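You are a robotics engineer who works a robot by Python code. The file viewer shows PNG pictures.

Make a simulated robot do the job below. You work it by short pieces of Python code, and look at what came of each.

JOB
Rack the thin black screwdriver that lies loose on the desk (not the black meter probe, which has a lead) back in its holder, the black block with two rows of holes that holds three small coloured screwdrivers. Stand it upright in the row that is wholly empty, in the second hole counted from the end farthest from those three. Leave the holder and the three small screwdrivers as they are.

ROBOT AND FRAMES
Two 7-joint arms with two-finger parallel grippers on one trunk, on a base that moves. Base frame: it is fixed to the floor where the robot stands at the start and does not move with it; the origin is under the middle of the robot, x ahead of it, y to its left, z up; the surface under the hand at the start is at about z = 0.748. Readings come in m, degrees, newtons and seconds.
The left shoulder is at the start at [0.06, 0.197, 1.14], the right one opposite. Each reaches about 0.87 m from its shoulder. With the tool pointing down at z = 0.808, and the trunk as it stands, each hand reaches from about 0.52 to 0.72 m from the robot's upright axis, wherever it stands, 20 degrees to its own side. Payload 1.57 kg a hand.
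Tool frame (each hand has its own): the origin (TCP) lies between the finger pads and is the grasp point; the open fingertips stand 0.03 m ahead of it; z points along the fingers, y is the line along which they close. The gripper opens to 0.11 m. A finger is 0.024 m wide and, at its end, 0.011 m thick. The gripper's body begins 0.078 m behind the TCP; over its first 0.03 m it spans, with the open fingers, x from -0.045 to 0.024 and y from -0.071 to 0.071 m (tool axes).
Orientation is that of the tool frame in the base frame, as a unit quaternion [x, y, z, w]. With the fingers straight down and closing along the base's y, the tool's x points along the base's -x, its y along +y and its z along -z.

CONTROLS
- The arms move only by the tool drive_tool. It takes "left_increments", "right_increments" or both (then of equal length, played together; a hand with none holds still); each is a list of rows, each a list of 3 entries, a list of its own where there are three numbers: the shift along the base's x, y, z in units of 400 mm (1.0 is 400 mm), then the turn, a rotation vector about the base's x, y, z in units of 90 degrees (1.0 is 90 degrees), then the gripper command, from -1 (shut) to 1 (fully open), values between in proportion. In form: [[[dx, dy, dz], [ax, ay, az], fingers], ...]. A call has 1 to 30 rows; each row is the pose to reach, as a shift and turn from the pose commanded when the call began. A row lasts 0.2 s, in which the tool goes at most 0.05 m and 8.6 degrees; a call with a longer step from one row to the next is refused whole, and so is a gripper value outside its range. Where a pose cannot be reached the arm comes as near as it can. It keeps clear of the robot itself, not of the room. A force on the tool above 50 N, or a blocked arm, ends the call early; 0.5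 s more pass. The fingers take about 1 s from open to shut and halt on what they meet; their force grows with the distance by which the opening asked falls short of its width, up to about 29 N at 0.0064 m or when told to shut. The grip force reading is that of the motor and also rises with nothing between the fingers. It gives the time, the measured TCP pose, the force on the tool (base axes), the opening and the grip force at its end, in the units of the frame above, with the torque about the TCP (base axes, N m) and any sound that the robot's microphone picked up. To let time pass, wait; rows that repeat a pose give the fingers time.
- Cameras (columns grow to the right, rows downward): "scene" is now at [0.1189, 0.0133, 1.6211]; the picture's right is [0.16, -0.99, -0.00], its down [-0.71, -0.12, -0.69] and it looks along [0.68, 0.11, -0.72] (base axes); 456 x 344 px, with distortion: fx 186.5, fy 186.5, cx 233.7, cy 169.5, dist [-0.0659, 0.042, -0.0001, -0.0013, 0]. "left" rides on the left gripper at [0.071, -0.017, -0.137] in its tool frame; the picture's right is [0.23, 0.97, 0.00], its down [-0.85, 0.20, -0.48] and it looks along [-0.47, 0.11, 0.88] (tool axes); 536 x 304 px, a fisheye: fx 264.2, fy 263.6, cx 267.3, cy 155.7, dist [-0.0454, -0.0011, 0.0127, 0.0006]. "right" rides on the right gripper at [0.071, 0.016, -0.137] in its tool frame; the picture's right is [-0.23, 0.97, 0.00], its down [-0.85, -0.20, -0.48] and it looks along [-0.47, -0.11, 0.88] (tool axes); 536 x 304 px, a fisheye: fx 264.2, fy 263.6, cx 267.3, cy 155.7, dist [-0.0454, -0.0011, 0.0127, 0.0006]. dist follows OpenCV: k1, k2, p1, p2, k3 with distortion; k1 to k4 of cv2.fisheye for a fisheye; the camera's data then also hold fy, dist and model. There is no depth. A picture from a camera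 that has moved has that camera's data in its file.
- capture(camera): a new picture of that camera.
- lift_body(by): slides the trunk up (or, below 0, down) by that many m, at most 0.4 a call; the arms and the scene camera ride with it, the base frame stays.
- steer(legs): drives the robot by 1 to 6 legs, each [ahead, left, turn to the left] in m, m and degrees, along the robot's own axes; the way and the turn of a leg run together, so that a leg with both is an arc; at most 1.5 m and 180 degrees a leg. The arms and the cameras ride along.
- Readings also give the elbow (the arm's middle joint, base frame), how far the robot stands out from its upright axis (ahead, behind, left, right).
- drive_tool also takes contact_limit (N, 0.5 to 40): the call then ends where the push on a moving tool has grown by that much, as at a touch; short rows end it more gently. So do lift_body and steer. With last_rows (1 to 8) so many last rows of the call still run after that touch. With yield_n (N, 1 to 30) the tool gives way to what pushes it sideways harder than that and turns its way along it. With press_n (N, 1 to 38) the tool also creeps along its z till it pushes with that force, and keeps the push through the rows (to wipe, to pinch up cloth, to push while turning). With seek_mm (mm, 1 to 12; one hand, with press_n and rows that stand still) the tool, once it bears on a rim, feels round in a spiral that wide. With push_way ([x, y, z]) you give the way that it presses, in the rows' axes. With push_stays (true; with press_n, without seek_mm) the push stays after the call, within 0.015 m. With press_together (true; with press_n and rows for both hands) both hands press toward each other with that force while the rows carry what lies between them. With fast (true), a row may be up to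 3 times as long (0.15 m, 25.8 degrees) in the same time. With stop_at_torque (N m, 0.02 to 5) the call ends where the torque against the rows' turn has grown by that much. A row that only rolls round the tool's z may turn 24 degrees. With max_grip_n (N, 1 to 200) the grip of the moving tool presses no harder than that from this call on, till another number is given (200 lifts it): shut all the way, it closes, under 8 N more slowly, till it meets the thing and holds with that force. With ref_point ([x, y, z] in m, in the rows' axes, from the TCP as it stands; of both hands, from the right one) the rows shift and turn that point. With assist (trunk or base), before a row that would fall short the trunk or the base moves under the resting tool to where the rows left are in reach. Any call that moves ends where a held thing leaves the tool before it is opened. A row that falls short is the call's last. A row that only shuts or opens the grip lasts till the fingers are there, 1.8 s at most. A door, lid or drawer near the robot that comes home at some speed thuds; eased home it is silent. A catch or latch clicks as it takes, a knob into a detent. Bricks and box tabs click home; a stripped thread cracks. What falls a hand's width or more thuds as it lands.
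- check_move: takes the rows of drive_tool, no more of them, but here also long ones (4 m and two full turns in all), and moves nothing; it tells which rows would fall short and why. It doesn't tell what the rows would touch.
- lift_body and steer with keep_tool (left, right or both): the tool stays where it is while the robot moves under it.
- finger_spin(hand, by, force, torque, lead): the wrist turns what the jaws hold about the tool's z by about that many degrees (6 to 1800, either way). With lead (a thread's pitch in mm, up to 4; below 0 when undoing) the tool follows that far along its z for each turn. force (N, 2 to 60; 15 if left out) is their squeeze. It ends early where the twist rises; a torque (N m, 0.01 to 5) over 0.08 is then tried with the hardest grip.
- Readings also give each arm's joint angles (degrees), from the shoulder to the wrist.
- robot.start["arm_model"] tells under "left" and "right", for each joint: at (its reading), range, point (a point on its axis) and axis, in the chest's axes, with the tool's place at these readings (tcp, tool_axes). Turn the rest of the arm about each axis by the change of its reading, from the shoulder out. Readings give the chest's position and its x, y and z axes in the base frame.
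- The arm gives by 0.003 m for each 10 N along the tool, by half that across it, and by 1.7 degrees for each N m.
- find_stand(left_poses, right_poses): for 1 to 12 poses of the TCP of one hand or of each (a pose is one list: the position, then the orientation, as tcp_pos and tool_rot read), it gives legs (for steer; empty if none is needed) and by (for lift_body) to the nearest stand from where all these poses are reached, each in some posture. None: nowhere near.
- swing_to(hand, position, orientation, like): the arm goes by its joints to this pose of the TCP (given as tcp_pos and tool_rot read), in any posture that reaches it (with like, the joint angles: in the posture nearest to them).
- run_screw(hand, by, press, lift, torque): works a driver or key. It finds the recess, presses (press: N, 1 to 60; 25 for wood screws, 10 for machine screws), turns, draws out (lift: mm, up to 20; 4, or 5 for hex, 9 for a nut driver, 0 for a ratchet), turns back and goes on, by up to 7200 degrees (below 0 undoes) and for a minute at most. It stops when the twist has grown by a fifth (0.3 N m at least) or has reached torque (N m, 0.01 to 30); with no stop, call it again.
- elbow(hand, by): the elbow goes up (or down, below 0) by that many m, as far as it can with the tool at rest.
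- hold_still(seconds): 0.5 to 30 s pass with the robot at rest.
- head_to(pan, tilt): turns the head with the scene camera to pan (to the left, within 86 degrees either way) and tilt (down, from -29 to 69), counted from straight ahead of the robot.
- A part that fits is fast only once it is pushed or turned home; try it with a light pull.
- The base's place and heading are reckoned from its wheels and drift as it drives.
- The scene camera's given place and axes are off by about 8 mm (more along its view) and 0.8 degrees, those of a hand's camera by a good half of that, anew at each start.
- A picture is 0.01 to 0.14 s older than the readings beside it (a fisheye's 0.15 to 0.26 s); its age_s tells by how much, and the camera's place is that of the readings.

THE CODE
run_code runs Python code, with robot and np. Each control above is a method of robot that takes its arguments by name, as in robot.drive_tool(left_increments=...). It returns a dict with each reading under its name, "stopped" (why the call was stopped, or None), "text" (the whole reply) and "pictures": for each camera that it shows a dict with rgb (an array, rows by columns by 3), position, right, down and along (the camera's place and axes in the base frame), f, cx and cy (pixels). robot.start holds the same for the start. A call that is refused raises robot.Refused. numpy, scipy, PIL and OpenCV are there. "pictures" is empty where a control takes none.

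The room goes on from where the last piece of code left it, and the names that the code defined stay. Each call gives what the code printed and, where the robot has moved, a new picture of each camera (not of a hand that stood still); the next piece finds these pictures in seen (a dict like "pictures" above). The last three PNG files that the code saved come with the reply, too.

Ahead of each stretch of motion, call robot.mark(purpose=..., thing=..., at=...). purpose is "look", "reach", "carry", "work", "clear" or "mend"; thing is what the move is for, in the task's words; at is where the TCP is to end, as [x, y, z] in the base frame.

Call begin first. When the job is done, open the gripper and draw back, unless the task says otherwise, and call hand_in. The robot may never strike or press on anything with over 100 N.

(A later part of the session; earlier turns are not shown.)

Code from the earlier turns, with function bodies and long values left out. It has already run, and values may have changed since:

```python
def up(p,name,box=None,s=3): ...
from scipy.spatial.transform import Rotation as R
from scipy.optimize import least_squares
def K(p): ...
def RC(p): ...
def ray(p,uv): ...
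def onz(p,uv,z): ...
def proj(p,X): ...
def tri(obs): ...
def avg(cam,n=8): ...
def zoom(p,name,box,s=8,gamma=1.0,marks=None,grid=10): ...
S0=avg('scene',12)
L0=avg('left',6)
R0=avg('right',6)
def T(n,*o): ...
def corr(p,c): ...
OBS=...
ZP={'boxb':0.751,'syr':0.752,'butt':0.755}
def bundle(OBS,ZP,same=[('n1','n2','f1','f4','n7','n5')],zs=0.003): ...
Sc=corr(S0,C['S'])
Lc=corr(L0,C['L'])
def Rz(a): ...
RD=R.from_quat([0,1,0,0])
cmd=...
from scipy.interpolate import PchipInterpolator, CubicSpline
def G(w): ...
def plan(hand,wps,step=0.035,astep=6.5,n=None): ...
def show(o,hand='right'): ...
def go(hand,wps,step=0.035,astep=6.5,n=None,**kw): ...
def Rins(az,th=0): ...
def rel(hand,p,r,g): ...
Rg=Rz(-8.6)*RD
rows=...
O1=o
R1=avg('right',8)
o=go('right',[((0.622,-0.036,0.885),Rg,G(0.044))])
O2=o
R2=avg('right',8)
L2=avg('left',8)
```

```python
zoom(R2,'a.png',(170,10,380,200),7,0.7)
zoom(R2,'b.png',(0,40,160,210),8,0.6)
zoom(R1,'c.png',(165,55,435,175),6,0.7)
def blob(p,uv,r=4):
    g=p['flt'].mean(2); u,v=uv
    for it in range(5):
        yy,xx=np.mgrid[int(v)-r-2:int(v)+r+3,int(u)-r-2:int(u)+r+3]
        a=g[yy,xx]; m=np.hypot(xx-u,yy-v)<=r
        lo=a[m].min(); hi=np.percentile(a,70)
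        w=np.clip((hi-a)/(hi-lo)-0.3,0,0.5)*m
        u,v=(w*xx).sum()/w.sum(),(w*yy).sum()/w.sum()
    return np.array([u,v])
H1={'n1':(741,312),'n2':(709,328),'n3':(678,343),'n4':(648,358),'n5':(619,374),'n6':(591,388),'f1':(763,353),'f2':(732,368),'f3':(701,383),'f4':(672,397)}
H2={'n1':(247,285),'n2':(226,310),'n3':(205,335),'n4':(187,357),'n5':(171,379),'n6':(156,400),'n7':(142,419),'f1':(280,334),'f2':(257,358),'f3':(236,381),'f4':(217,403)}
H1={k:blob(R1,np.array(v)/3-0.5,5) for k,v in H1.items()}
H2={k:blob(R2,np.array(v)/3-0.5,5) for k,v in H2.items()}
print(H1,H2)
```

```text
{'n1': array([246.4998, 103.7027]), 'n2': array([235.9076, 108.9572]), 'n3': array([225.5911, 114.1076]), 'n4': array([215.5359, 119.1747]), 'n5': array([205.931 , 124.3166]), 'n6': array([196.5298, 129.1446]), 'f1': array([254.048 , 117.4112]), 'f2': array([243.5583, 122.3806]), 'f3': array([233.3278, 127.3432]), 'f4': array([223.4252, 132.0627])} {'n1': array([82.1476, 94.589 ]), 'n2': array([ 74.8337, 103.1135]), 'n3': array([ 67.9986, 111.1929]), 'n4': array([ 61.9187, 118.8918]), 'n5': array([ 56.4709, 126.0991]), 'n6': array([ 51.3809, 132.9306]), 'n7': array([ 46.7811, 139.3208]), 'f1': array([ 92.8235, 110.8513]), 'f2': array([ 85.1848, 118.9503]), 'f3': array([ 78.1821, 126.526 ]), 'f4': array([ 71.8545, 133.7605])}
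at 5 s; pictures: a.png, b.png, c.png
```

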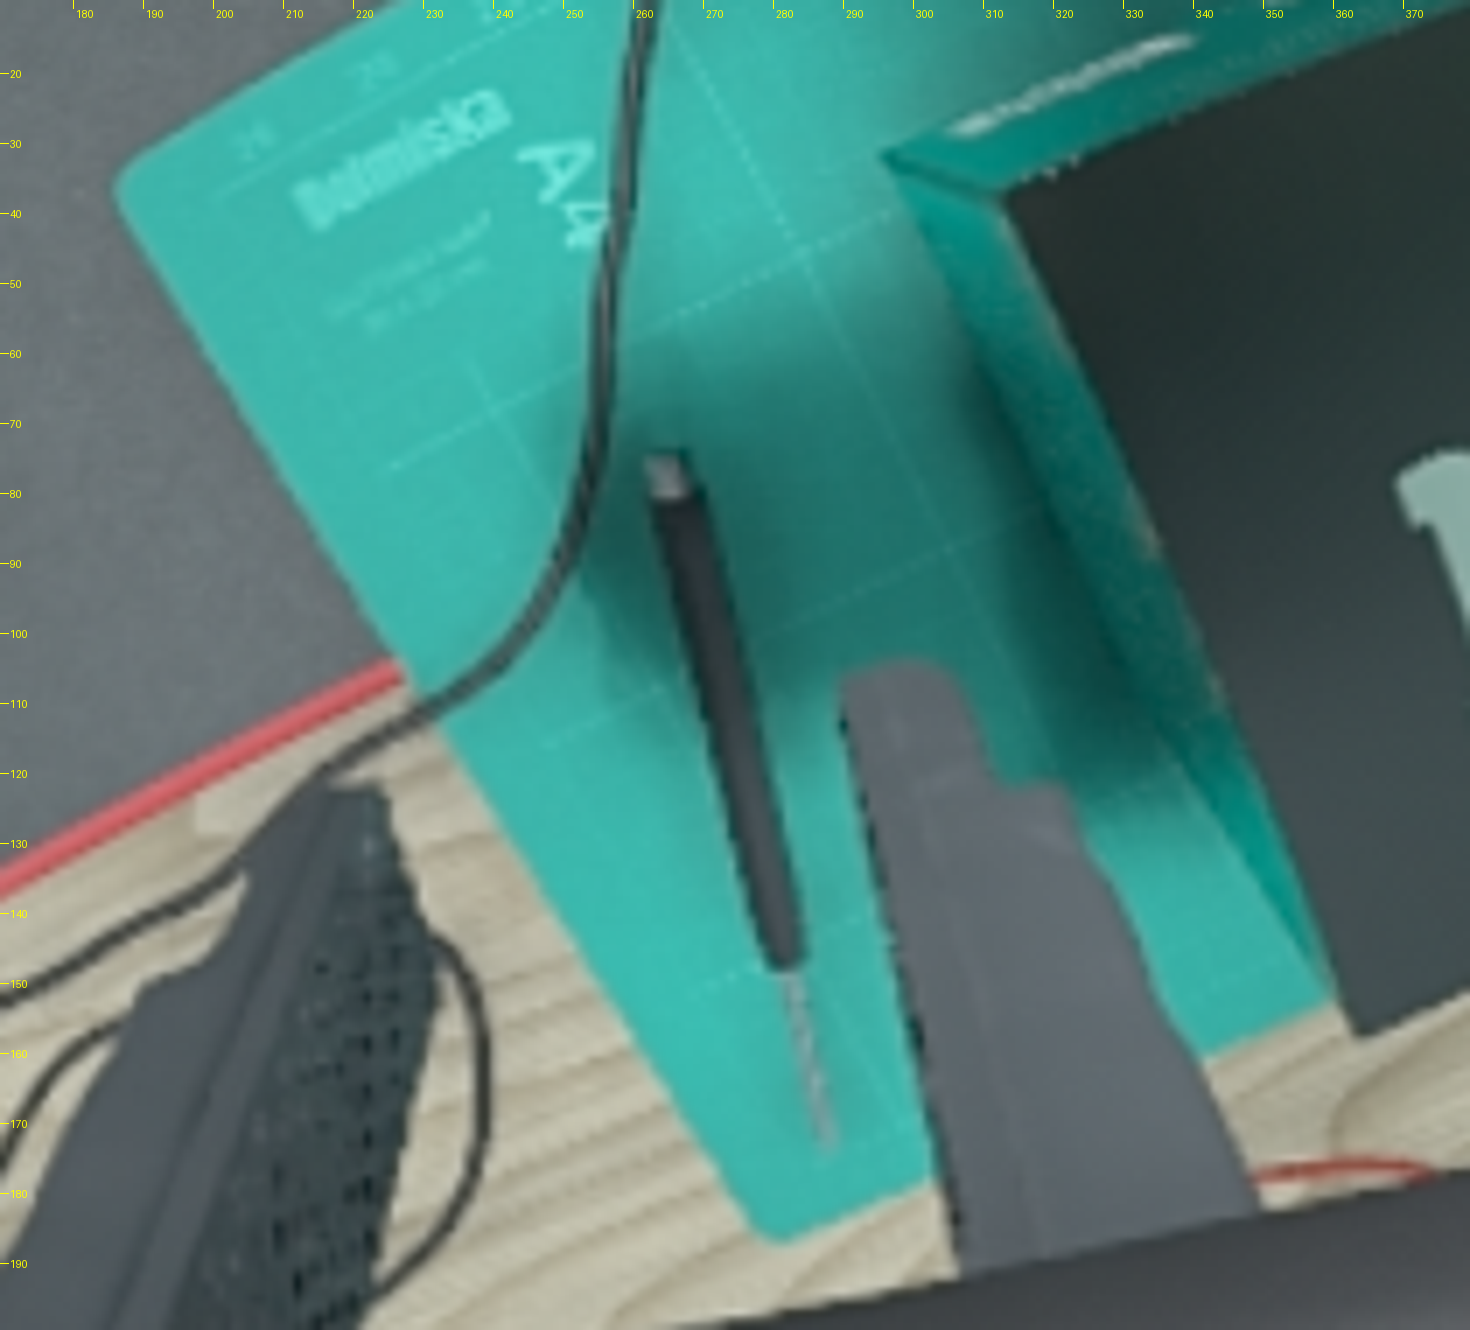

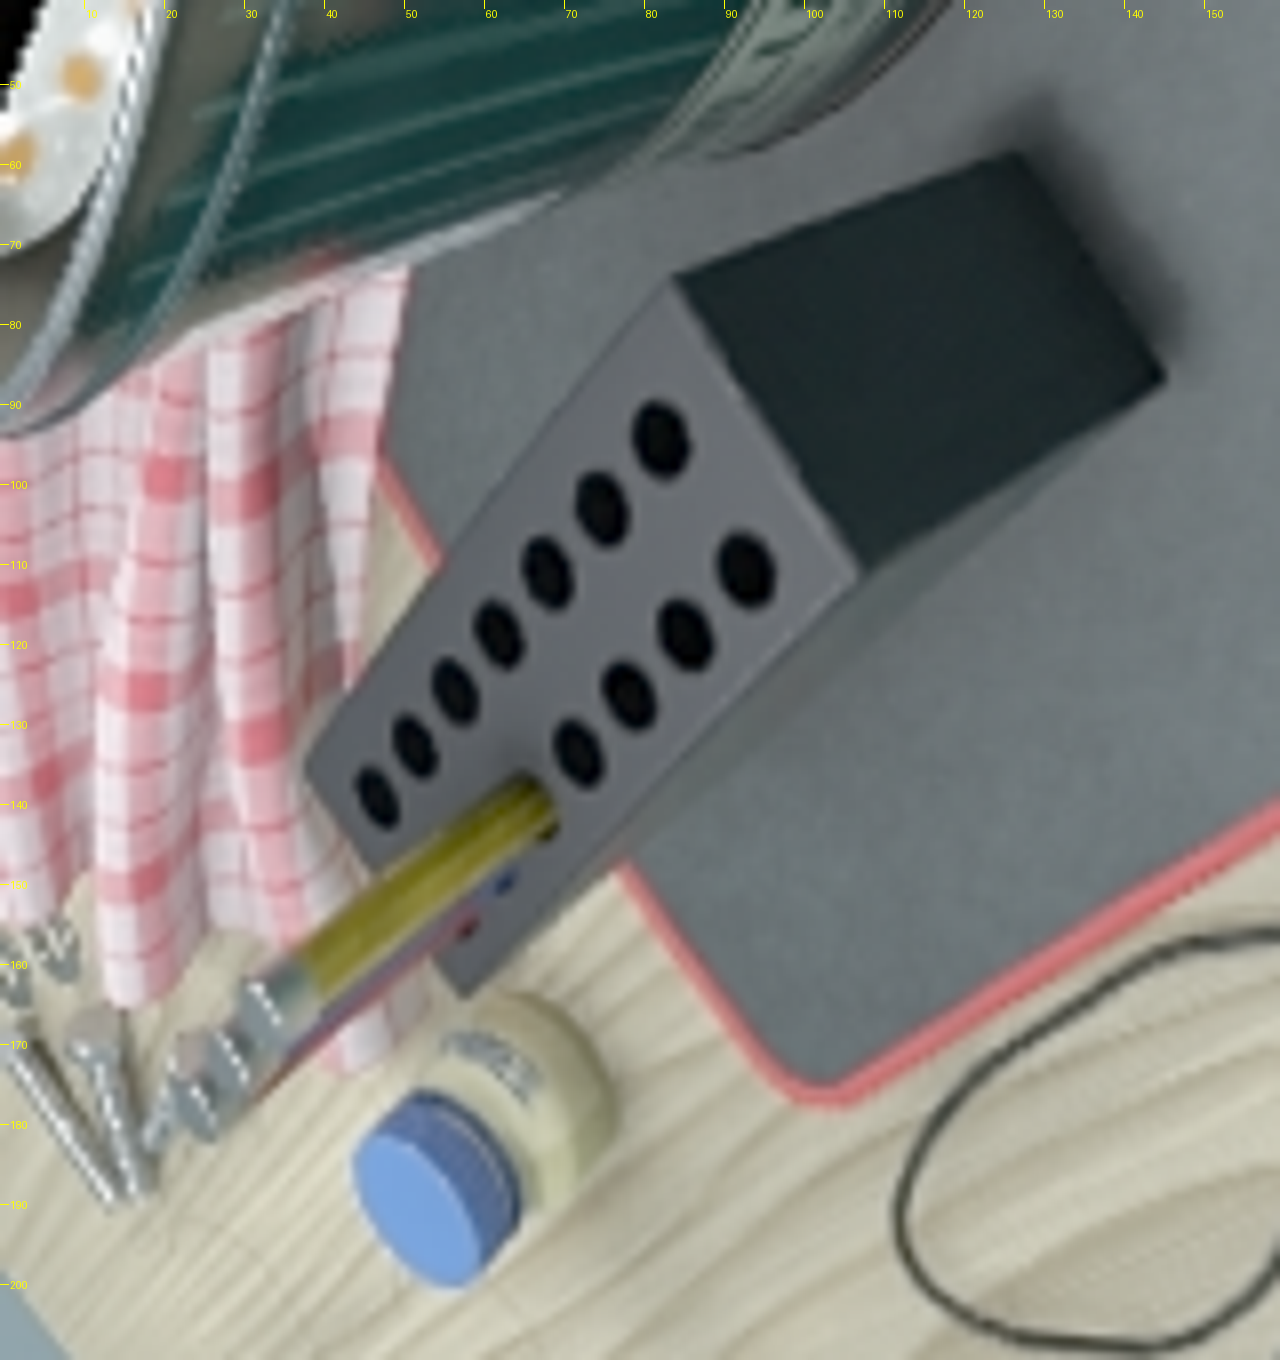

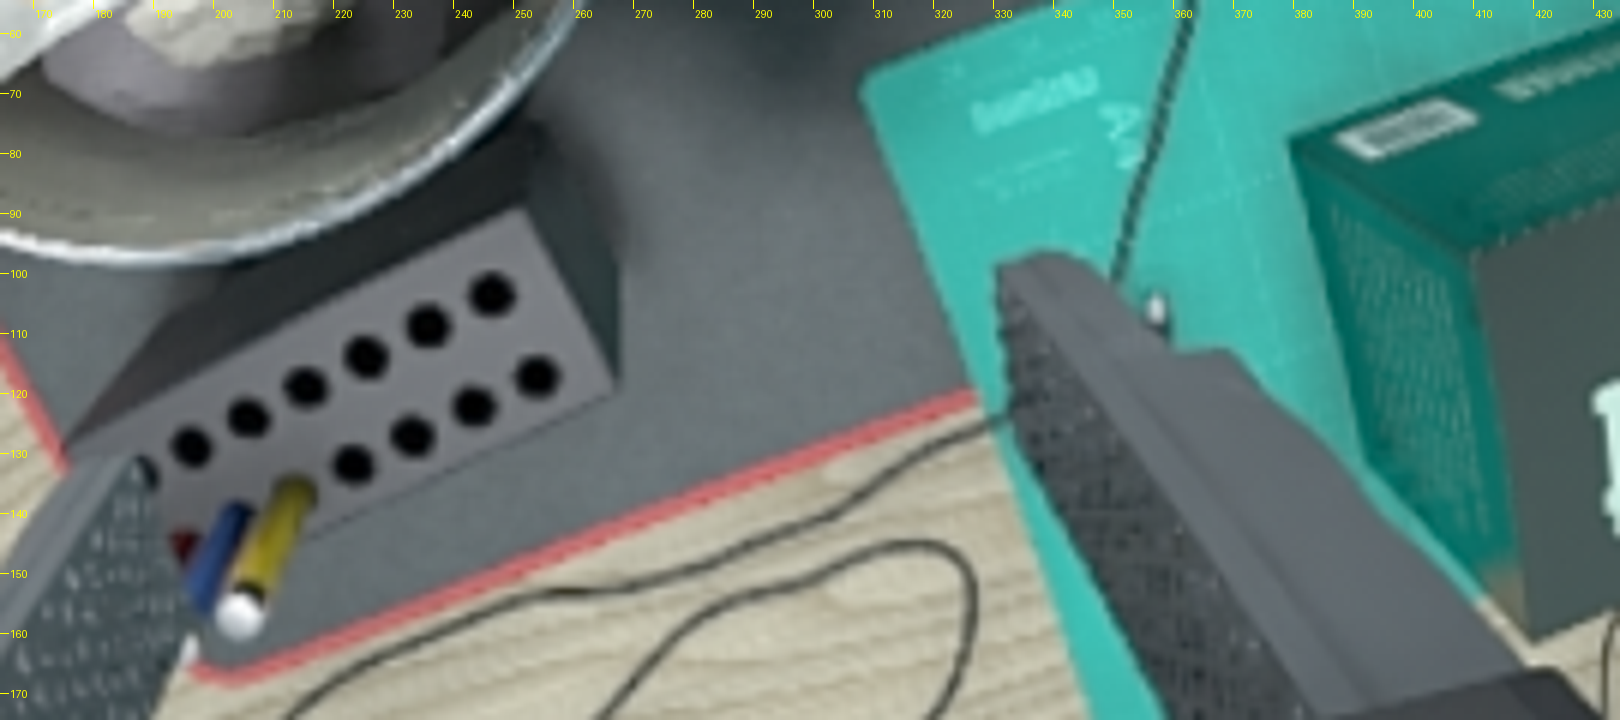

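```python
def add(n,*o): OBS.setdefault(n,[]).extend(o)
for k,v in H1.items(): add(k,(R1,v))
for k,v in H2.items(): add(k,(R2,v))
add('n6',(R0,(302,187.5)))
add('n3',(L0,(60.8,163.4)));add('f2',(L0,(69.2,173.7)));add('f3',(L0,(63.8,173)))
add('boxb',(R1,(379,77.3)),(R2,(295,31.2)))
add('boxt',(R1,(409.5,96.3)),(R2,(312.2,37.3)))
add('boxf',(R1,(419.7,161.7)),(R2,(363.7,158.2)),(S0,(247.5,197.5)))
add('boxtl',(R1,(506.5,60)),(R0,(511,144.3)))
add('boxfl',(R1,(507.3,118.3)),(R2,(520.3,77)))
add('barcode',(R1,(399,75.8)),(R2,(322.5,21.7)))
add('ytop',(R1,(204.4,157.2)),(R2,(32,166)))
add('hc1',(R1,(251.7,88.8)),(R2,(83.3,73.8)),(L0,(76,157.3)))
add('hc2',(R1,(267.3,119)),(R2,(107.3,111)),(L0,(81.6,178.5)))
add('hb1',(R2,(126.8,58)),(L0,(100,136)))
add('hb2',(R2,(145.3,86.7)),(L0,(103.8,155)))
add('cap',(R1,(357.3,105.8)),(R2,(265,77.3)),(L0,(162.8,192.6)))
OBS.pop('butt');ZP.pop('butt')
add('matc',(R1,(307.8,68.5)),(R2,(186,35.3)),(S0,(266.4,236.1)))
add('matr',(R1,(327,120.5)),(R2,(226.8,104.8)),(S0,(265.3,219.6)))
add('A',(R1,(351.5,74.5)),(R2,(250.3,33.3)))
add('jar',(S0,(327.0,226.5)),(L0,(24.8,165.5)),(R2,(51.5,190.3)))
add('tip',(S0,(260.3,202.3)),(R2,(287.8,174.5)))
HN=('n1','n2','n3','n4','n5','n6','n7','f1','f2','f3','f4','hc1','hc2')
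C,X=bundle(OBS,ZP,same=[HN,('boxt','boxf','boxtl','boxfl')])
R2c=corr(R2,C['R']);R1c=corr(R1,C['R'])
for z in [0.752,0.755]:
    print(onz(R2c,[(264.4,74),(266,81),(281.2,148.3),(287.8,174.5),(268.3,108),(276.3,106)],z))
print('cable',onz(R2c,[(254,78),(250.5,90),(246,98.5),(238,107),(230,111)],0.753))
```

```text
[[ 0.0003 -0.0007 -0.0039  0.0037  0.0082 -0.0094]
 [-0.0002 -0.0017  0.0017 -0.0005  0.0057  0.006 ]
 [ 0.001   0.0027 -0.0004 -0.0085 -0.001  -0.002 ]]
hingeR [0.4215 0.0961 0.8703] [[0.1, -0.3], [0.1, 0.4], [0.5, -0.2]]
hingeL [0.4095 0.1165 0.8737] [[-0.0, 0.2], [-0.1, -0.3]]
lidtab [0.4845 0.142  0.8559] [[0.0, -0.1], [0.0, 0.1]]
spout [0.3503 0.072  0.8734] [[-0.1, 0.0], [-0.0, -0.0], [-0.4, 0.1]]
boxb [0.5738 0.013  0.7526] [[-0.2, 0.2], [-0.0, 0.1], [0.2, -0.6], [-0.3, 0.6], [0.1, -0.1]]
barcode [0.5716 0.0386 0.7757] [[-0.0, 0.2], [0.1, 0.1], [0.1, -0.4], [-0.0, 0.8], [-0.1, -0.1]]
logo [0.5567 0.1739 0.7818] [[-0.0, 0.1], [-0.0, -0.1]]
boxt [0.5751 0.0138 0.8525] [[-0.2, 0.2], [-0.2, -0.0], [0.1, 1.3], [-0.0, -0.2]]
syr [ 0.3078 -0.0863  0.7504] [[-0.4, -0.2], [-0.2, -0.1], [0.0, -0.0]]
flange [ 0.3302 -0.1698  0.7523] [[-0.0, -0.5], [0.0, 0.3], [-0.1, -0.6]]
peg [0.4228 0.2078 0.7273] [[0.0, 0.1], [-0.0, 0.0]]
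rem1 [0.344  0.2315 0.7491] [[-0.1, 0.2], [-0.1, 0.1], [0.0, 0.0]]
rem2 [0.3789 0.2525 0.7417] [[0.0, 0.0], [0.0, 0.0]]
n1 [ 0.5349 -0.1792  0.8353] [[0.1, 0.1], [0.0, -0.2], [0.0, 0.3], [0.0, -0.1]]
n2 [ 0.537  -0.1931  0.8353] [[0.2, 0.1], [-0.1, -0.1], [0.1, 0.2], [0.0, -0.1]]
f1 [ 0.5538 -0.1766  0.8353] [[0.1, 0.1], [0.1, -0.1], [-0.1, 0.2], [0.1, -0.1]]
f4 [ 0.5601 -0.2186  0.8353] [[-0.1, 0.0], [0.0, -0.4], [-0.0, 0.2], [0.1, -0.0]]
n7 [ 0.5475 -0.2636  0.8353] [[0.1, -0.1], [0.1, -0.7], [-0.0, 0.3]]
n5 [ 0.5433 -0.2354  0.8353] [[-0.1, -0.0], [0.0, -0.9], [0.0, 0.1], [-0.0, 0.2]]
ytop [ 0.5597 -0.2316  0.8911] [[0.0, 0.3], [-0.4, 0.4], [-0.0, -0.2], [0.2, 0.0]]
n3 [ 0.539  -0.2073  0.8353] [[0.0, 0.1], [0.0, 0.0], [0.0, -0.4]]
n4 [ 0.541  -0.2214  0.8353] [[0.0, 0.1], [-0.0, -0.1]]
n6 [ 0.5453 -0.2495  0.8353] [[0.0, 0.2], [-0.0, 0.1], [0.0, -0.8]]
f2 [ 0.5559 -0.1905  0.8353] [[-0.0, 0.2], [0.1, -0.1], [-0.0, -0.2]]
f3 [ 0.558  -0.2046  0.8353] [[-0.0, 0.1], [0.1, 0.0], [-0.0, -0.3]]
boxf [0.6744 0.0246 0.8525] [[-0.1, 0.7], [-0.0, -0.3], [-0.1, -0.1]]
boxtl [0.5542 0.2066 0.8525] [[-0.5, 0.5], [0.9, -0.9]]
boxfl [0.6534 0.2163 0.8525] [[-0.2, 0.8], [0.2, -0.3]]
hc1 [ 0.5194 -0.1672  0.8352] [[0.2, -0.0], [-0.3, -0.1], [-0.3, 0.5]]
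hc2 [ 0.5609 -0.162   0.8352] [[0.2, 0.3], [-0.9, -0.3], [0.1, 1.2]]
hb1 [ 0.5205 -0.1675  0.7511] [[-0.1, 0.0], [0.3, 0.0]]
hb2 [ 0.5624 -0.1642  0.7473] [[-0.2, 0.1], [0.4, 0.0]]
cap [ 0.6079 -0.0327  0.7581] [[-0.0, 0.2], [0.1, -0.1], [-0.1, -0.1]]
matc [ 0.533  -0.0918  0.7505] [[0.1, -0.2], [-0.0, 0.1], [-0.0, 0.1]]
matr [ 0.6225 -0.0838  0.7487] [[0.0, 0.2], [0.0, -0.1], [0.3, 0.3]]
A [ 0.5596 -0.0296  0.7496] [[-0.1, 0.3], [0.1, -0.2]]
jar [ 0.6095 -0.3792  0.7981] [[0.2, -0.7], [0.2, -0.0], [-0.1, -0.1]]
tip [ 0.7268 -0.0508  0.7573] [[0.5, -0.7], [0.0, -0.1]]
[[ 0.6055 -0.0326  0.752 ]
 [ 0.6132 -0.0339  0.752 ]
 [ 0.6933 -0.0468  0.752 ]
 [ 0.7303 -0.0517  0.752 ]
 [ 0.6422 -0.0427  0.752 ]
 [ 0.6432 -0.0339  0.752 ]]
[[ 0.605  -0.0323  0.755 ]
 [ 0.6126 -0.0336  0.755 ]
 [ 0.6918 -0.0464  0.755 ]
 [ 0.7284 -0.0513  0.755 ]
 [ 0.6412 -0.0424  0.755 ]
 [ 0.6422 -0.0336  0.755 ]]
cable [[ 0.6053 -0.0441  0.753 ]
 [ 0.6161 -0.0525  0.753 ]
 [ 0.623  -0.0606  0.753 ]
 [ 0.6286 -0.0725  0.753 ]
 [ 0.6294 -0.0824  0.753 ]]
at 5 s; pictures: none, as the robot has not moved
```

```python
def intool(p,o,hand='right'):
    Rt=R.from_quat(o[hand+'_tool_rot']).as_matrix(); q=dict(p)
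    q['position']=Rt.T@(np.array(p['position'])-o[hand+'_tcp_pos'])
    for k in ['right','down','along']: q[k]=Rt.T@p[k]
    return q
def onax(p,uv,ax,val):
    d=ray(p,uv); o=np.array(p['position']); return o+d*((val-o[ax])/d[...,ax:ax+1])
for p,o_ in [(R0,robot.start),(R1,O1),(R2,O2)]:
    q=intool(p,o_); print(q['position'],q['right'],q['down'],q['along'])
Tn=intool(R2,O2); Tc=corr(Tn,C['R'])
for T_ in (Tn,Tc):
    print('pad R',onax(T_,[(216,123),(224,122),(232,143),(232,153),(221,200),(192,200),(205,160)],1,-0.022))
    print('side L',onax(T_,[(289,107),(296,142),(307,192),(305,105),(312,121),(321,121),(333,143),(350,182)],0,0.012))
print('pad L R1',onax(Tc,[(330.5,99),(333,122),(347,150),(358,172),(383,172),(355,132)],1,0.05))
# bin rim
pts={'R1':(R1c,[(114,20),(120,57),(137,82),(165,95),(190,98),(222,93),(250,74),(268,42),(274,10)]),
     'R0':(corr(R0,C['R']),[(279,125),(333,182),(399,122),(340,65),(290,165)]),
     'L0':(corr(L0,C['L']),[(66,130),(45,168),(1,105),(25,59)]),
     'S0':(corr(S0,C['S']),[(277,245),(293,231.5),(313,245),(298,270)])}
def f(v): return np.concatenate([np.linalg.norm(onz(p,uv,v[2])[:,:2]-v[:2],axis=1)-v[3] for p,uv in pts.values()])
s=least_squares(f,[0.42,-0.19,0.905,0.075]);print(s.x,s.fun); BIN=s.x
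# widths
from scipy.ndimage import map_coordinates
def prof(p,a,b,ch=1,n=41):
    t=np.linspace(0,1,n)[:,None]; Xs=np.array(a)*(1-t)+np.array(b)*t; uv=proj(p,Xs)
    return map_coordinates(p['flt'][...,ch],[uv[:,1],uv[:,0]],order=1)
butt=np.array([0.605,-0.0323,0.7545]); dS=np.array([np.cos(np.radians(-9)),np.sin(np.radians(-9)),0]); nS=np.array([-dS[1],dS[0],0])
for a in [0.012,0.02,0.04,0.06,0.075,0.085]:
    c=butt+a*dS; v=prof(R2c,c-0.008*nS,c+0.008*nS,n=161); t=np.linspace(-8,8,161)
    bg=np.interp(t,[-7,7],[v[:20].mean(),v[-20:].mean()]); m=v<(bg+v[60:100].mean())/2
    print(a,t[m].min().round(2),t[m].max().round(2))
for p in (R1c,R2c):
    c=X['n2']; e=np.array([0.989,0.148,0]); v=prof(p,c-0.008*e,c+0.008*e,n=161); m=v<(v[:20].mean()+v.min())/2; print('hole',t[m].min(),t[m].max())
```

```text
[ 0.0705  0.0143 -0.1364] [-0.2276  0.9737 -0.0036] [-0.8557 -0.2018 -0.4764] [-0.4646 -0.1052  0.8793]
[ 0.0709  0.0187 -0.1365] [-0.2264  0.9741  0.0023] [-0.8547 -0.1976 -0.4801] [-0.4671 -0.1106  0.8772]
[ 0.0699  0.0171 -0.1366] [-0.228   0.9736 -0.002 ] [-0.8536 -0.2008 -0.4807] [-0.4684 -0.1079  0.8769]
pad R [[ 0.0252 -0.022  -0.0036]
 [ 0.0188 -0.022   0.0138]
 [ 0.0024 -0.022   0.0168]
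 [-0.0008 -0.022   0.0089]
 [-0.0008 -0.022  -0.0387]
 [ 0.0203 -0.022  -0.0651]
 [ 0.0216 -0.022  -0.0384]]
side L [[ 0.012   0.019   0.0345]
 [ 0.012   0.0182 -0.0202]
 [ 0.012   0.0182 -0.0613]
 [ 0.012   0.0298  0.0319]
 [ 0.012   0.0298  0.0019]
 [ 0.012   0.0346 -0.0006]
 [ 0.012   0.035  -0.029 ]
 [ 0.012   0.0344 -0.0609]]
pad R [[ 0.0218 -0.022  -0.0056]
 [ 0.0153 -0.022   0.0116]
 [-0.0012 -0.022   0.0145]
 [-0.0044 -0.022   0.0067]
 [-0.0044 -0.022  -0.0405]
 [ 0.017  -0.022  -0.0667]
 [ 0.0183 -0.022  -0.0401]]
side L [[ 0.012   0.0188  0.0219]
 [ 0.012   0.0183 -0.0287]
 [ 0.012   0.0185 -0.0671]
 [ 0.012   0.029   0.0195]
 [ 0.012   0.0291 -0.008 ]
 [ 0.012   0.0337 -0.0104]
 [ 0.012   0.0342 -0.0367]
 [ 0.012   0.0338 -0.0666]]
pad L R1 [[ 0.0047  0.05    0.0425]
 [-0.0152  0.05    0.0459]
 [-0.0187  0.05    0.0064]
 [-0.0198  0.05   -0.0181]
 [ 0.0061  0.05   -0.0574]
 [ 0.0052  0.05   -0.0174]]
[ 0.4245 -0.1904  0.9039  0.0742] [ 0.0011  0.0009  0.0016 -0.0014 -0.0019  0.0004  0.0008 -0.0007  0.0004
 -0.0017  0.0009 -0.0001 -0.0018  0.0022 -0.0008  0.0016 -0.0019  0.0021
 -0.0001 -0.0008 -0.0014  0.0006]
0.012 -4.4 4.6
0.02 -4.1 4.7
0.04 -3.9 5.1
0.06 -3.7 5.0
0.075 -3.7 5.0
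0.085 -2.8 4.3
hole -4.9 4.5
hole -4.8 4.800000000000001
at 5 s; pictures: none, as the robot has not moved
```

```python
c_=robot.capture(camera='right'); print(c_['text'])
zoom(R0,'a.png',(110,85,430,230),5,0.55)
zoom(R1,'b.png',(110,85,430,230),5,0.55)
zoom(R2,'c.png',(150,90,360,225),7,0.55)
```

```text
taken
at 5 s; pictures: a.png, b.png, c.png
```

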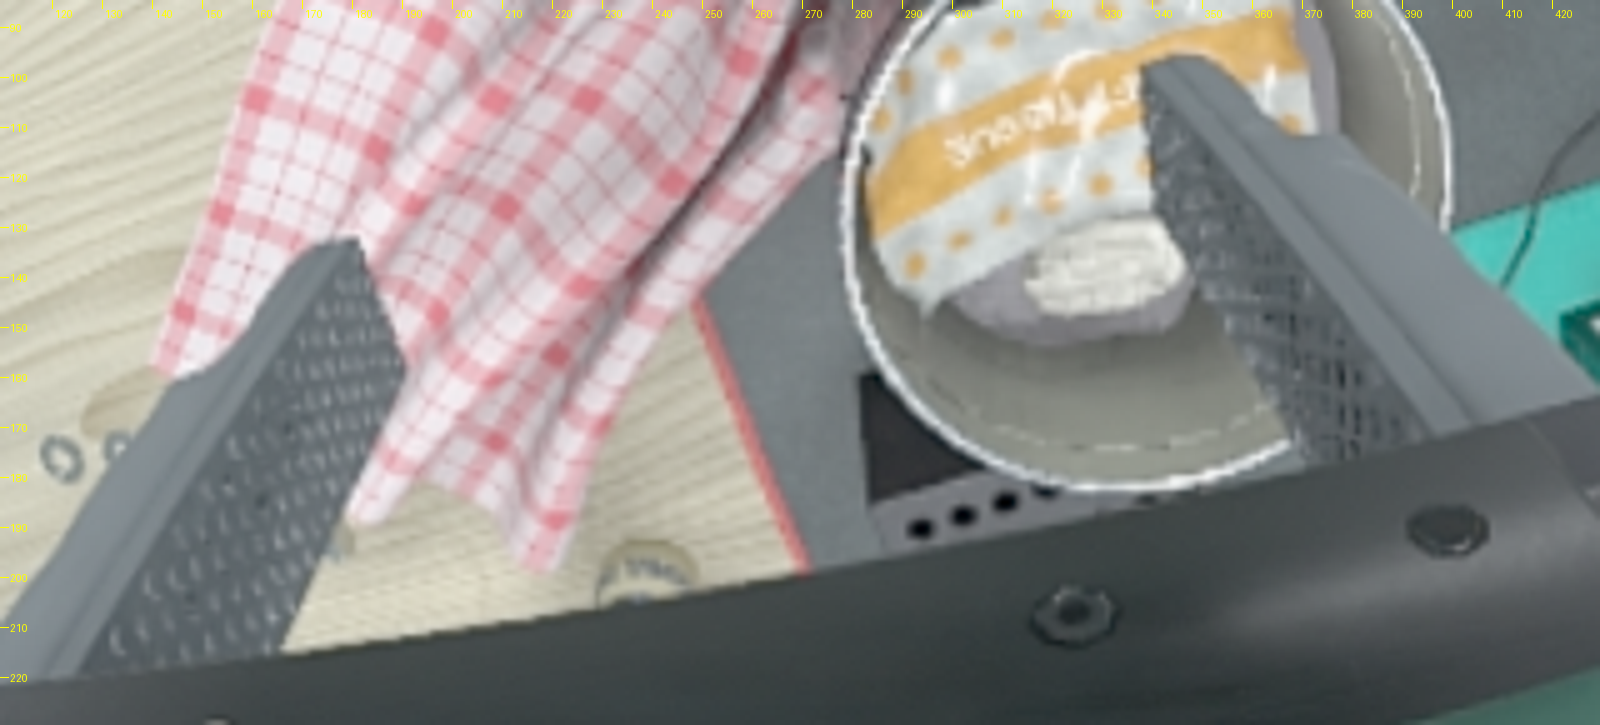

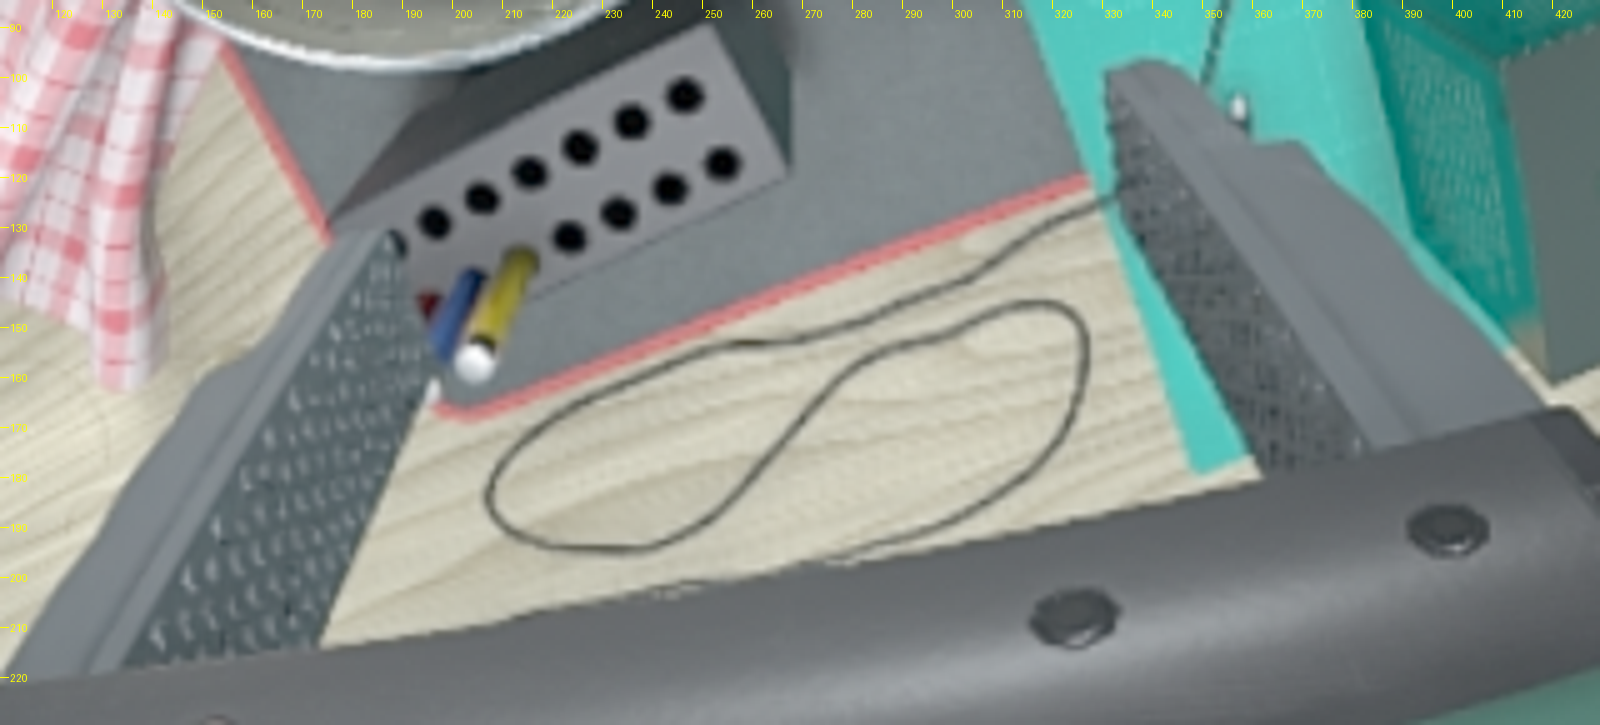

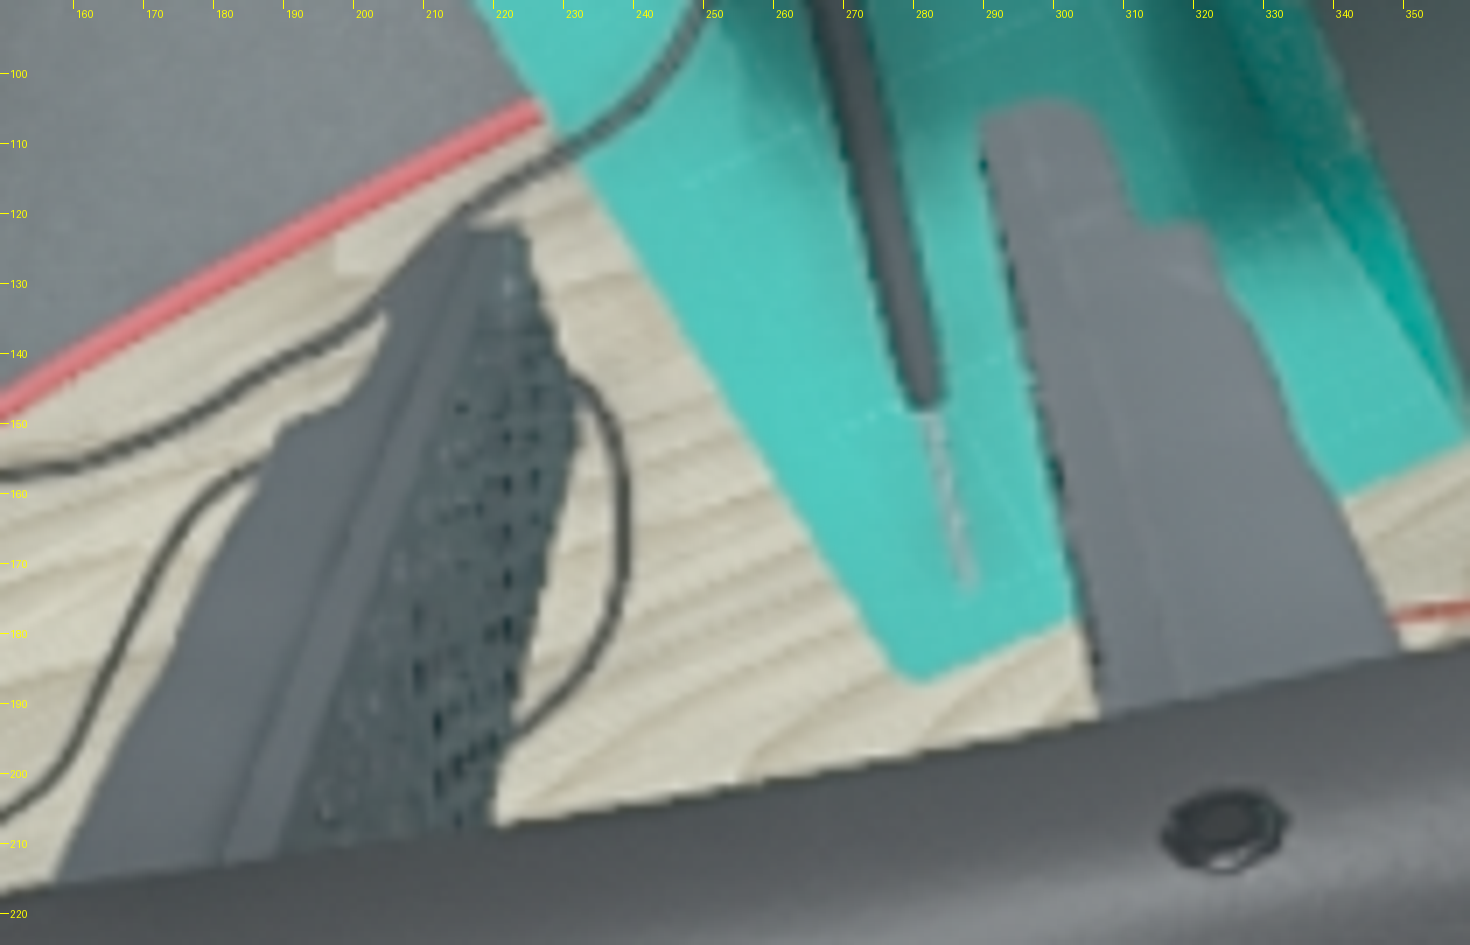

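```python
TN=dict(R2); TN.update(position=np.array([0.0708,0.0164,-0.1367]),right=np.array([-0.228,0.9737,0]),down=np.array([-0.855,-0.2003,-0.4783]),along=np.array([-0.4657,-0.109,0.8782]))
FO=[ # feature, side, width, uv
(0,-1,.1101,(181.3,131.9)),(1,-1,.1101,(190.9,158.1)),(2,-1,.1101,(143.9,160.9)),
(0,1,.1101,(337.7,97.7)),(1,1,.1101,(340.5,125.5)),(2,1,.1101,(376.9,111.3)),
(0,-1,.1,(187.3,130.3)),(2,-1,.1,(151.1,159.1)),(0,1,.1,(330.3,98.5)),(1,1,.1,(333.1,126.5)),(2,1,.1,(368.9,112.5)),
(0,-1,.0441,(224.2,121.8)),(1,-1,.0441,(232.6,149.5)),(2,-1,.0441,(189.5,150.4)),(0,1,.0441,(289.2,106.4)),(2,1,.0441,(321.6,120.8))]
F0=np.array([[0.011,0,0.03],[-0.011,0,0.03],[0.012,0.015,0]])
def fres(c,F):
    q=corr(TN,c); r=[]
    for k,s,w,uv in FO: r.append((proj(q,[F[k,0],s*(w/2+F[k,1]),F[k,2]])-uv)/0.6)
    r.append([(F[0,0]+F[1,0])/0.0005,(F[0,2]-F[1,2])/0.0003,(F[0,1]-F[1,1])/0.0002,(F[0,2]-0.0295)/0.001,F[0,1]/0.0005])
    return np.concatenate(r)
from scipy.sparse import lil_matrix
def bundle2(OBS,ZP,same,Xinit=None,TOOLPTS={},verbose=True):
    names=list(OBS); X0=np.array([Xinit[n] if Xinit and n in Xinit else tri(OBS[n])[0] for n in names])
    pics={}
    for n in names:
        for p,uv in OBS[n]: pics.setdefault(id(p),[p,[],[]]); pics[id(p)][1].append(names.index(n)); pics[id(p)][2].append(uv)
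    pl=list(pics.values()); m=len(pl)
    ci={'S':0,'L':1,'R':2}
    sig=np.array([[.005,.005,.008]+[.009]*3,[.003,.003,.005]+[.006]*3,[.003,.003,.005]+[.006]*3]); ps=np.array([.0003]*3+[.001]*3)
    def un(v): return v[:18].reshape(3,6),v[18:27].reshape(3,3),v[27:27+6*m].reshape(m,6),v[27+6*m:].reshape(-1,3)
    def f(v):
        c,F,E,X=un(v); r=[(c/sig).ravel(),(E/ps).ravel(),fres(c[2],F)]
        for (p,idx,uv),e in zip(pl,E):
            d=(proj(corr(p,c[ci[p['cam']]]+e),X[idx])-np.array(uv,float)).ravel()/0.4
            r.append(np.sign(d)*np.sqrt(2*(np.sqrt(1+d*d)-1)))
        r.append([(X[names.index(n),2]-z)/0.003 for n,z in ZP.items()])
        for g in same:
            z=np.array([X[names.index(n),2] for n in g]); r.append((z-z.mean())/0.0003)
        return np.concatenate(r)
    s=least_squares(f,np.r_[np.zeros(18),F0.ravel(),np.zeros(6*m),X0.ravel()],x_scale=0.01,max_nfev=40)
    c,F,E,X=un(s.x); X=dict(zip(names,X)); print(c,F,E,fres(c[2],F).round(1),s.cost,sep='\n')
    PC={id(p):corr(p,c[ci[p['cam']]]+e) for (p,_,_),e in zip(pl,E)}
    if verbose:
        for n in names: print(n,X[n],[(proj(PC[id(p)],X[n])-uv).round(1).tolist() for p,uv in OBS[n]])
    return dict(zip('SLR',c)),X,PC
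SAME=[HN,('boxt','boxf','boxtl','boxfl')]
C,X,PC=bundle2(OBS,ZP,SAME,X)
R2c=PC[id(R2)]
print(onz(R2c,[(264.4,74),(266,81),(281.2,148.3),(287.8,174.5)],0.755))
print('cable',onz(R2c,[(254,78),(250.5,90),(246,98.5),(238,107),(230,111)],0.753))
print(corr(TN,C['R'])['position'])
def toolpose(p):
    Rt=RC(p)@np.linalg.inv(RC(TN)); r=R.from_matrix(Rt); return np.array(p['position'])-r.apply(TN['position']),r
for p in (R0,R1,R2): a,b=toolpose(p); print(a,b.as_quat())
```

```text
[[-0.0009 -0.0009 -0.0031  0.0041  0.0048 -0.0079]
 [ 0.0029 -0.0006  0.0024 -0.0001  0.009   0.0061]
 [ 0.0055  0.0024  0.0007 -0.0047 -0.0007  0.0002]]
[[ 0.0107  0.0006  0.0295]
 [-0.0107  0.0006  0.0294]
 [ 0.011   0.0158 -0.0065]]
[[ 0.     -0.      0.     -0.      0.0003  0.0002]
 [ 0.     -0.0001 -0.      0.0006  0.0004 -0.0001]
 [-0.     -0.     -0.      0.0001  0.0001 -0.0001]
 [ 0.      0.0003  0.0002 -0.0011 -0.0006  0.0011]
 [-0.0001 -0.0001 -0.0002  0.0003 -0.     -0.001 ]]
[-0.5  0.6  0.3 -0.9  0.9  0.  -1.4 -0.5  0.3  0.8  0.9 -0.9 -0.2  0.5
 -0.5  0.4 -1.   0.3  1.2  1.4  0.7 -0.4 -0.7 -0.6 -0.  -1.8  0.9 -0.8
 -0.2  0.6 -0.4  1.1  0.1  0.1  0.1 -0.   1.3]
43.6405349146955
hingeR [0.4217 0.1004 0.8702] [[0.1, -0.3], [0.1, 0.4], [0.5, -0.2]]
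hingeL [0.4097 0.1208 0.8737] [[-0.0, 0.2], [-0.1, -0.3]]
lidtab [0.4848 0.1465 0.8555] [[0.0, -0.1], [0.0, 0.1]]
spout [0.3505 0.0763 0.8737] [[-0.1, 0.0], [-0.0, -0.0], [-0.4, 0.0]]
boxb [0.5746 0.0178 0.7515] [[-0.1, 0.2], [-0.1, 0.1], [0.1, -0.1], [-0.3, 0.1], [0.1, -0.1]]
barcode [0.5725 0.0434 0.7742] [[-0.0, 0.2], [0.2, 0.1], [0.0, 0.0], [-0.1, 0.2], [-0.1, -0.1]]
logo [0.557  0.1788 0.7811] [[0.0, -0.0], [0.0, 0.0]]
boxt [0.5762 0.0184 0.8507] [[-0.2, 0.2], [-0.4, 0.3], [-0.1, 0.6], [0.1, -0.3]]
syr [ 0.3079 -0.0813  0.7507] [[-0.5, -0.1], [-0.1, -0.3], [-0.0, 0.2]]
flange [ 0.3303 -0.1647  0.7524] [[-0.1, -0.4], [-0.0, 0.1], [-0.1, -0.2]]
peg [0.4227 0.2125 0.7278] [[0.0, 0.1], [0.0, 0.1]]
rem1 [0.344  0.2359 0.75  ] [[-0.1, 0.2], [-0.1, 0.1], [0.0, -0.1]]
rem2 [0.3788 0.2571 0.7424] [[0.0, 0.1], [0.0, 0.0]]
n1 [ 0.5358 -0.1748  0.834 ] [[0.1, 0.0], [0.1, -0.1], [-0.0, 0.1], [0.1, -0.1]]
n2 [ 0.5378 -0.1887  0.8339] [[0.2, 0.1], [-0.1, -0.1], [0.1, 0.0], [0.1, -0.0]]
f1 [ 0.5547 -0.1721  0.834 ] [[0.1, 0.0], [0.1, -0.0], [-0.1, 0.0], [0.1, -0.0]]
f4 [ 0.5609 -0.2141  0.834 ] [[-0.1, 0.0], [0.0, -0.4], [-0.0, 0.1], [0.1, 0.0]]
n7 [ 0.5481 -0.2589  0.8339] [[0.0, -0.1], [0.1, -0.1], [-0.1, 0.1]]
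n5 [ 0.544  -0.2308  0.8339] [[-0.1, -0.1], [-0.0, -0.2], [0.0, -0.0], [-0.0, 0.1]]
ytop [ 0.5607 -0.2272  0.8896] [[0.0, 0.2], [-0.4, 0.5], [-0.0, -0.3], [0.2, 0.0]]
n3 [ 0.5398 -0.2028  0.834 ] [[0.0, 0.0], [0.1, 0.1], [0.1, -0.3]]
n4 [ 0.5418 -0.2169  0.8339] [[0.0, 0.0], [-0.0, -0.0]]
n6 [ 0.546  -0.2449  0.8339] [[0.1, 0.0], [-0.1, 0.1], [0.0, -0.1]]
f2 [ 0.5568 -0.1861  0.834 ] [[-0.0, 0.0], [0.1, 0.0], [-0.0, -0.2]]
f3 [ 0.5588 -0.2001  0.834 ] [[-0.0, -0.0], [0.1, 0.1], [-0.0, -0.3]]
boxf [0.6759 0.0291 0.8507] [[-0.0, 0.3], [-0.0, -0.2], [-0.0, -0.2]]
boxtl [0.5566 0.2128 0.8507] [[-0.4, 0.3], [0.8, -0.4]]
boxfl [0.6554 0.2219 0.8507] [[-0.1, 0.2], [0.1, -0.1]]
hc1 [ 0.5204 -0.1627  0.8338] [[0.1, -0.2], [-0.2, 0.0], [-0.2, 0.6]]
hc2 [ 0.5619 -0.1576  0.8338] [[0.2, 0.2], [-0.8, -0.2], [0.1, 1.2]]
hb1 [ 0.521  -0.1627  0.7499] [[-0.1, 0.0], [0.3, 0.0]]
hb2 [ 0.563  -0.1594  0.7461] [[-0.2, 0.1], [0.4, 0.0]]
cap [ 0.6088 -0.0281  0.7568] [[-0.0, -0.2], [0.1, 0.1], [-0.2, -0.0]]
matc [ 0.5337 -0.087   0.7497] [[0.1, -0.4], [-0.0, 0.3], [-0.0, 0.0]]
matr [ 0.6233 -0.0792  0.7474] [[0.1, -0.1], [0.0, 0.1], [0.3, 0.3]]
A [ 0.5605 -0.025   0.7492] [[-0.0, 0.1], [0.0, -0.1]]
jar [ 0.6099 -0.3739  0.7966] [[0.2, -0.7], [0.2, -0.1], [-0.1, -0.1]]
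tip [ 0.724  -0.0454  0.7612] [[0.5, -0.7], [0.0, -0.1]]
[[ 0.6055 -0.0276  0.755 ]
 [ 0.613  -0.0288  0.755 ]
 [ 0.6917 -0.0416  0.755 ]
 [ 0.728  -0.0465  0.755 ]]
cable [[ 0.6058 -0.0393  0.753 ]
 [ 0.6165 -0.0477  0.753 ]
 [ 0.6234 -0.0557  0.753 ]
 [ 0.6289 -0.0675  0.753 ]
 [ 0.6297 -0.0774  0.753 ]]
[ 0.0672  0.0212 -0.1373]
[ 0.364  -0.2646  1.0352] [-0.0002  1.      0.001  -0.0007]
[ 0.5199 -0.1492  0.9907] [ 0.0422  0.9991 -0.0004 -0.0004]
[ 0.6224 -0.0363  0.8847] [ 0.074   0.9973 -0.0005 -0.0014]
at 5 s; pictures: none, as the robot has not moved
```

```python
butt=np.array([0.6057,-0.0272,0.7535]); gp=butt+0.031*dS; Rg=Rz(-9.0)*RD
print(gp)
print(robot.check_move(right_increments=[rel('right',(gp[0],gp[1],0.777),Rg,G(0.017))])['text'])
robot.mark(purpose='reach',thing='thin black screwdriver',at=[float(gp[0]),float(gp[1]),0.781])
o=go('right',[((gp[0]-0.002,gp[1]-0.0005,0.83),Rg,G(0.022)),((gp[0],gp[1],0.794),Rg,G(0.017))],step=0.02)
R3=avg('right',8);R3['cam']='R'
a,b=toolpose(R3);print(a,b.as_quat())
R3c=corr(R3,C['R'])
zoom(R3,'r.png',(0,0,536,304),3,0.6,grid=20,marks=proj(R3c,[butt,butt+0.0075*dS,gp,X['A'],X['matc'],X['matr'],X['boxt'],X['boxb'],X['boxf']]))
zoom(R3,'a.png',(180,30,340,170),8,0.5,marks=proj(R3c,[butt,butt+0.0075*dS,gp]))
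```

```text
[ 0.6363 -0.032   0.7535]
every row is in reach
t 6.2 stopped None
  tcp_pos [0.6358, -0.0328, 0.794]
  tool_rot [0.076, 0.997, 0.0, 0.0]
  force [-0.1, 0.2, 0.0]
  torque [-0.03, -0.03, -0.03]
  gripper_width 0.0181
  grip_force 0.1
  joint angles [-15.0, 78.6, 2.8, 42.4, -3.3, 58.9, 26.1]
  elbow [0.3593, -0.1151, 1.1694]
  chest [0.0032, 0.0005, 1.1389] [0.0008, -0.0013, -0.1] []
[ 0.6359 -0.0306  0.7935] [ 0.077   0.997  -0.0003  0.0008]
at 6 s; pictures: scene, right, r.png, a.png
```

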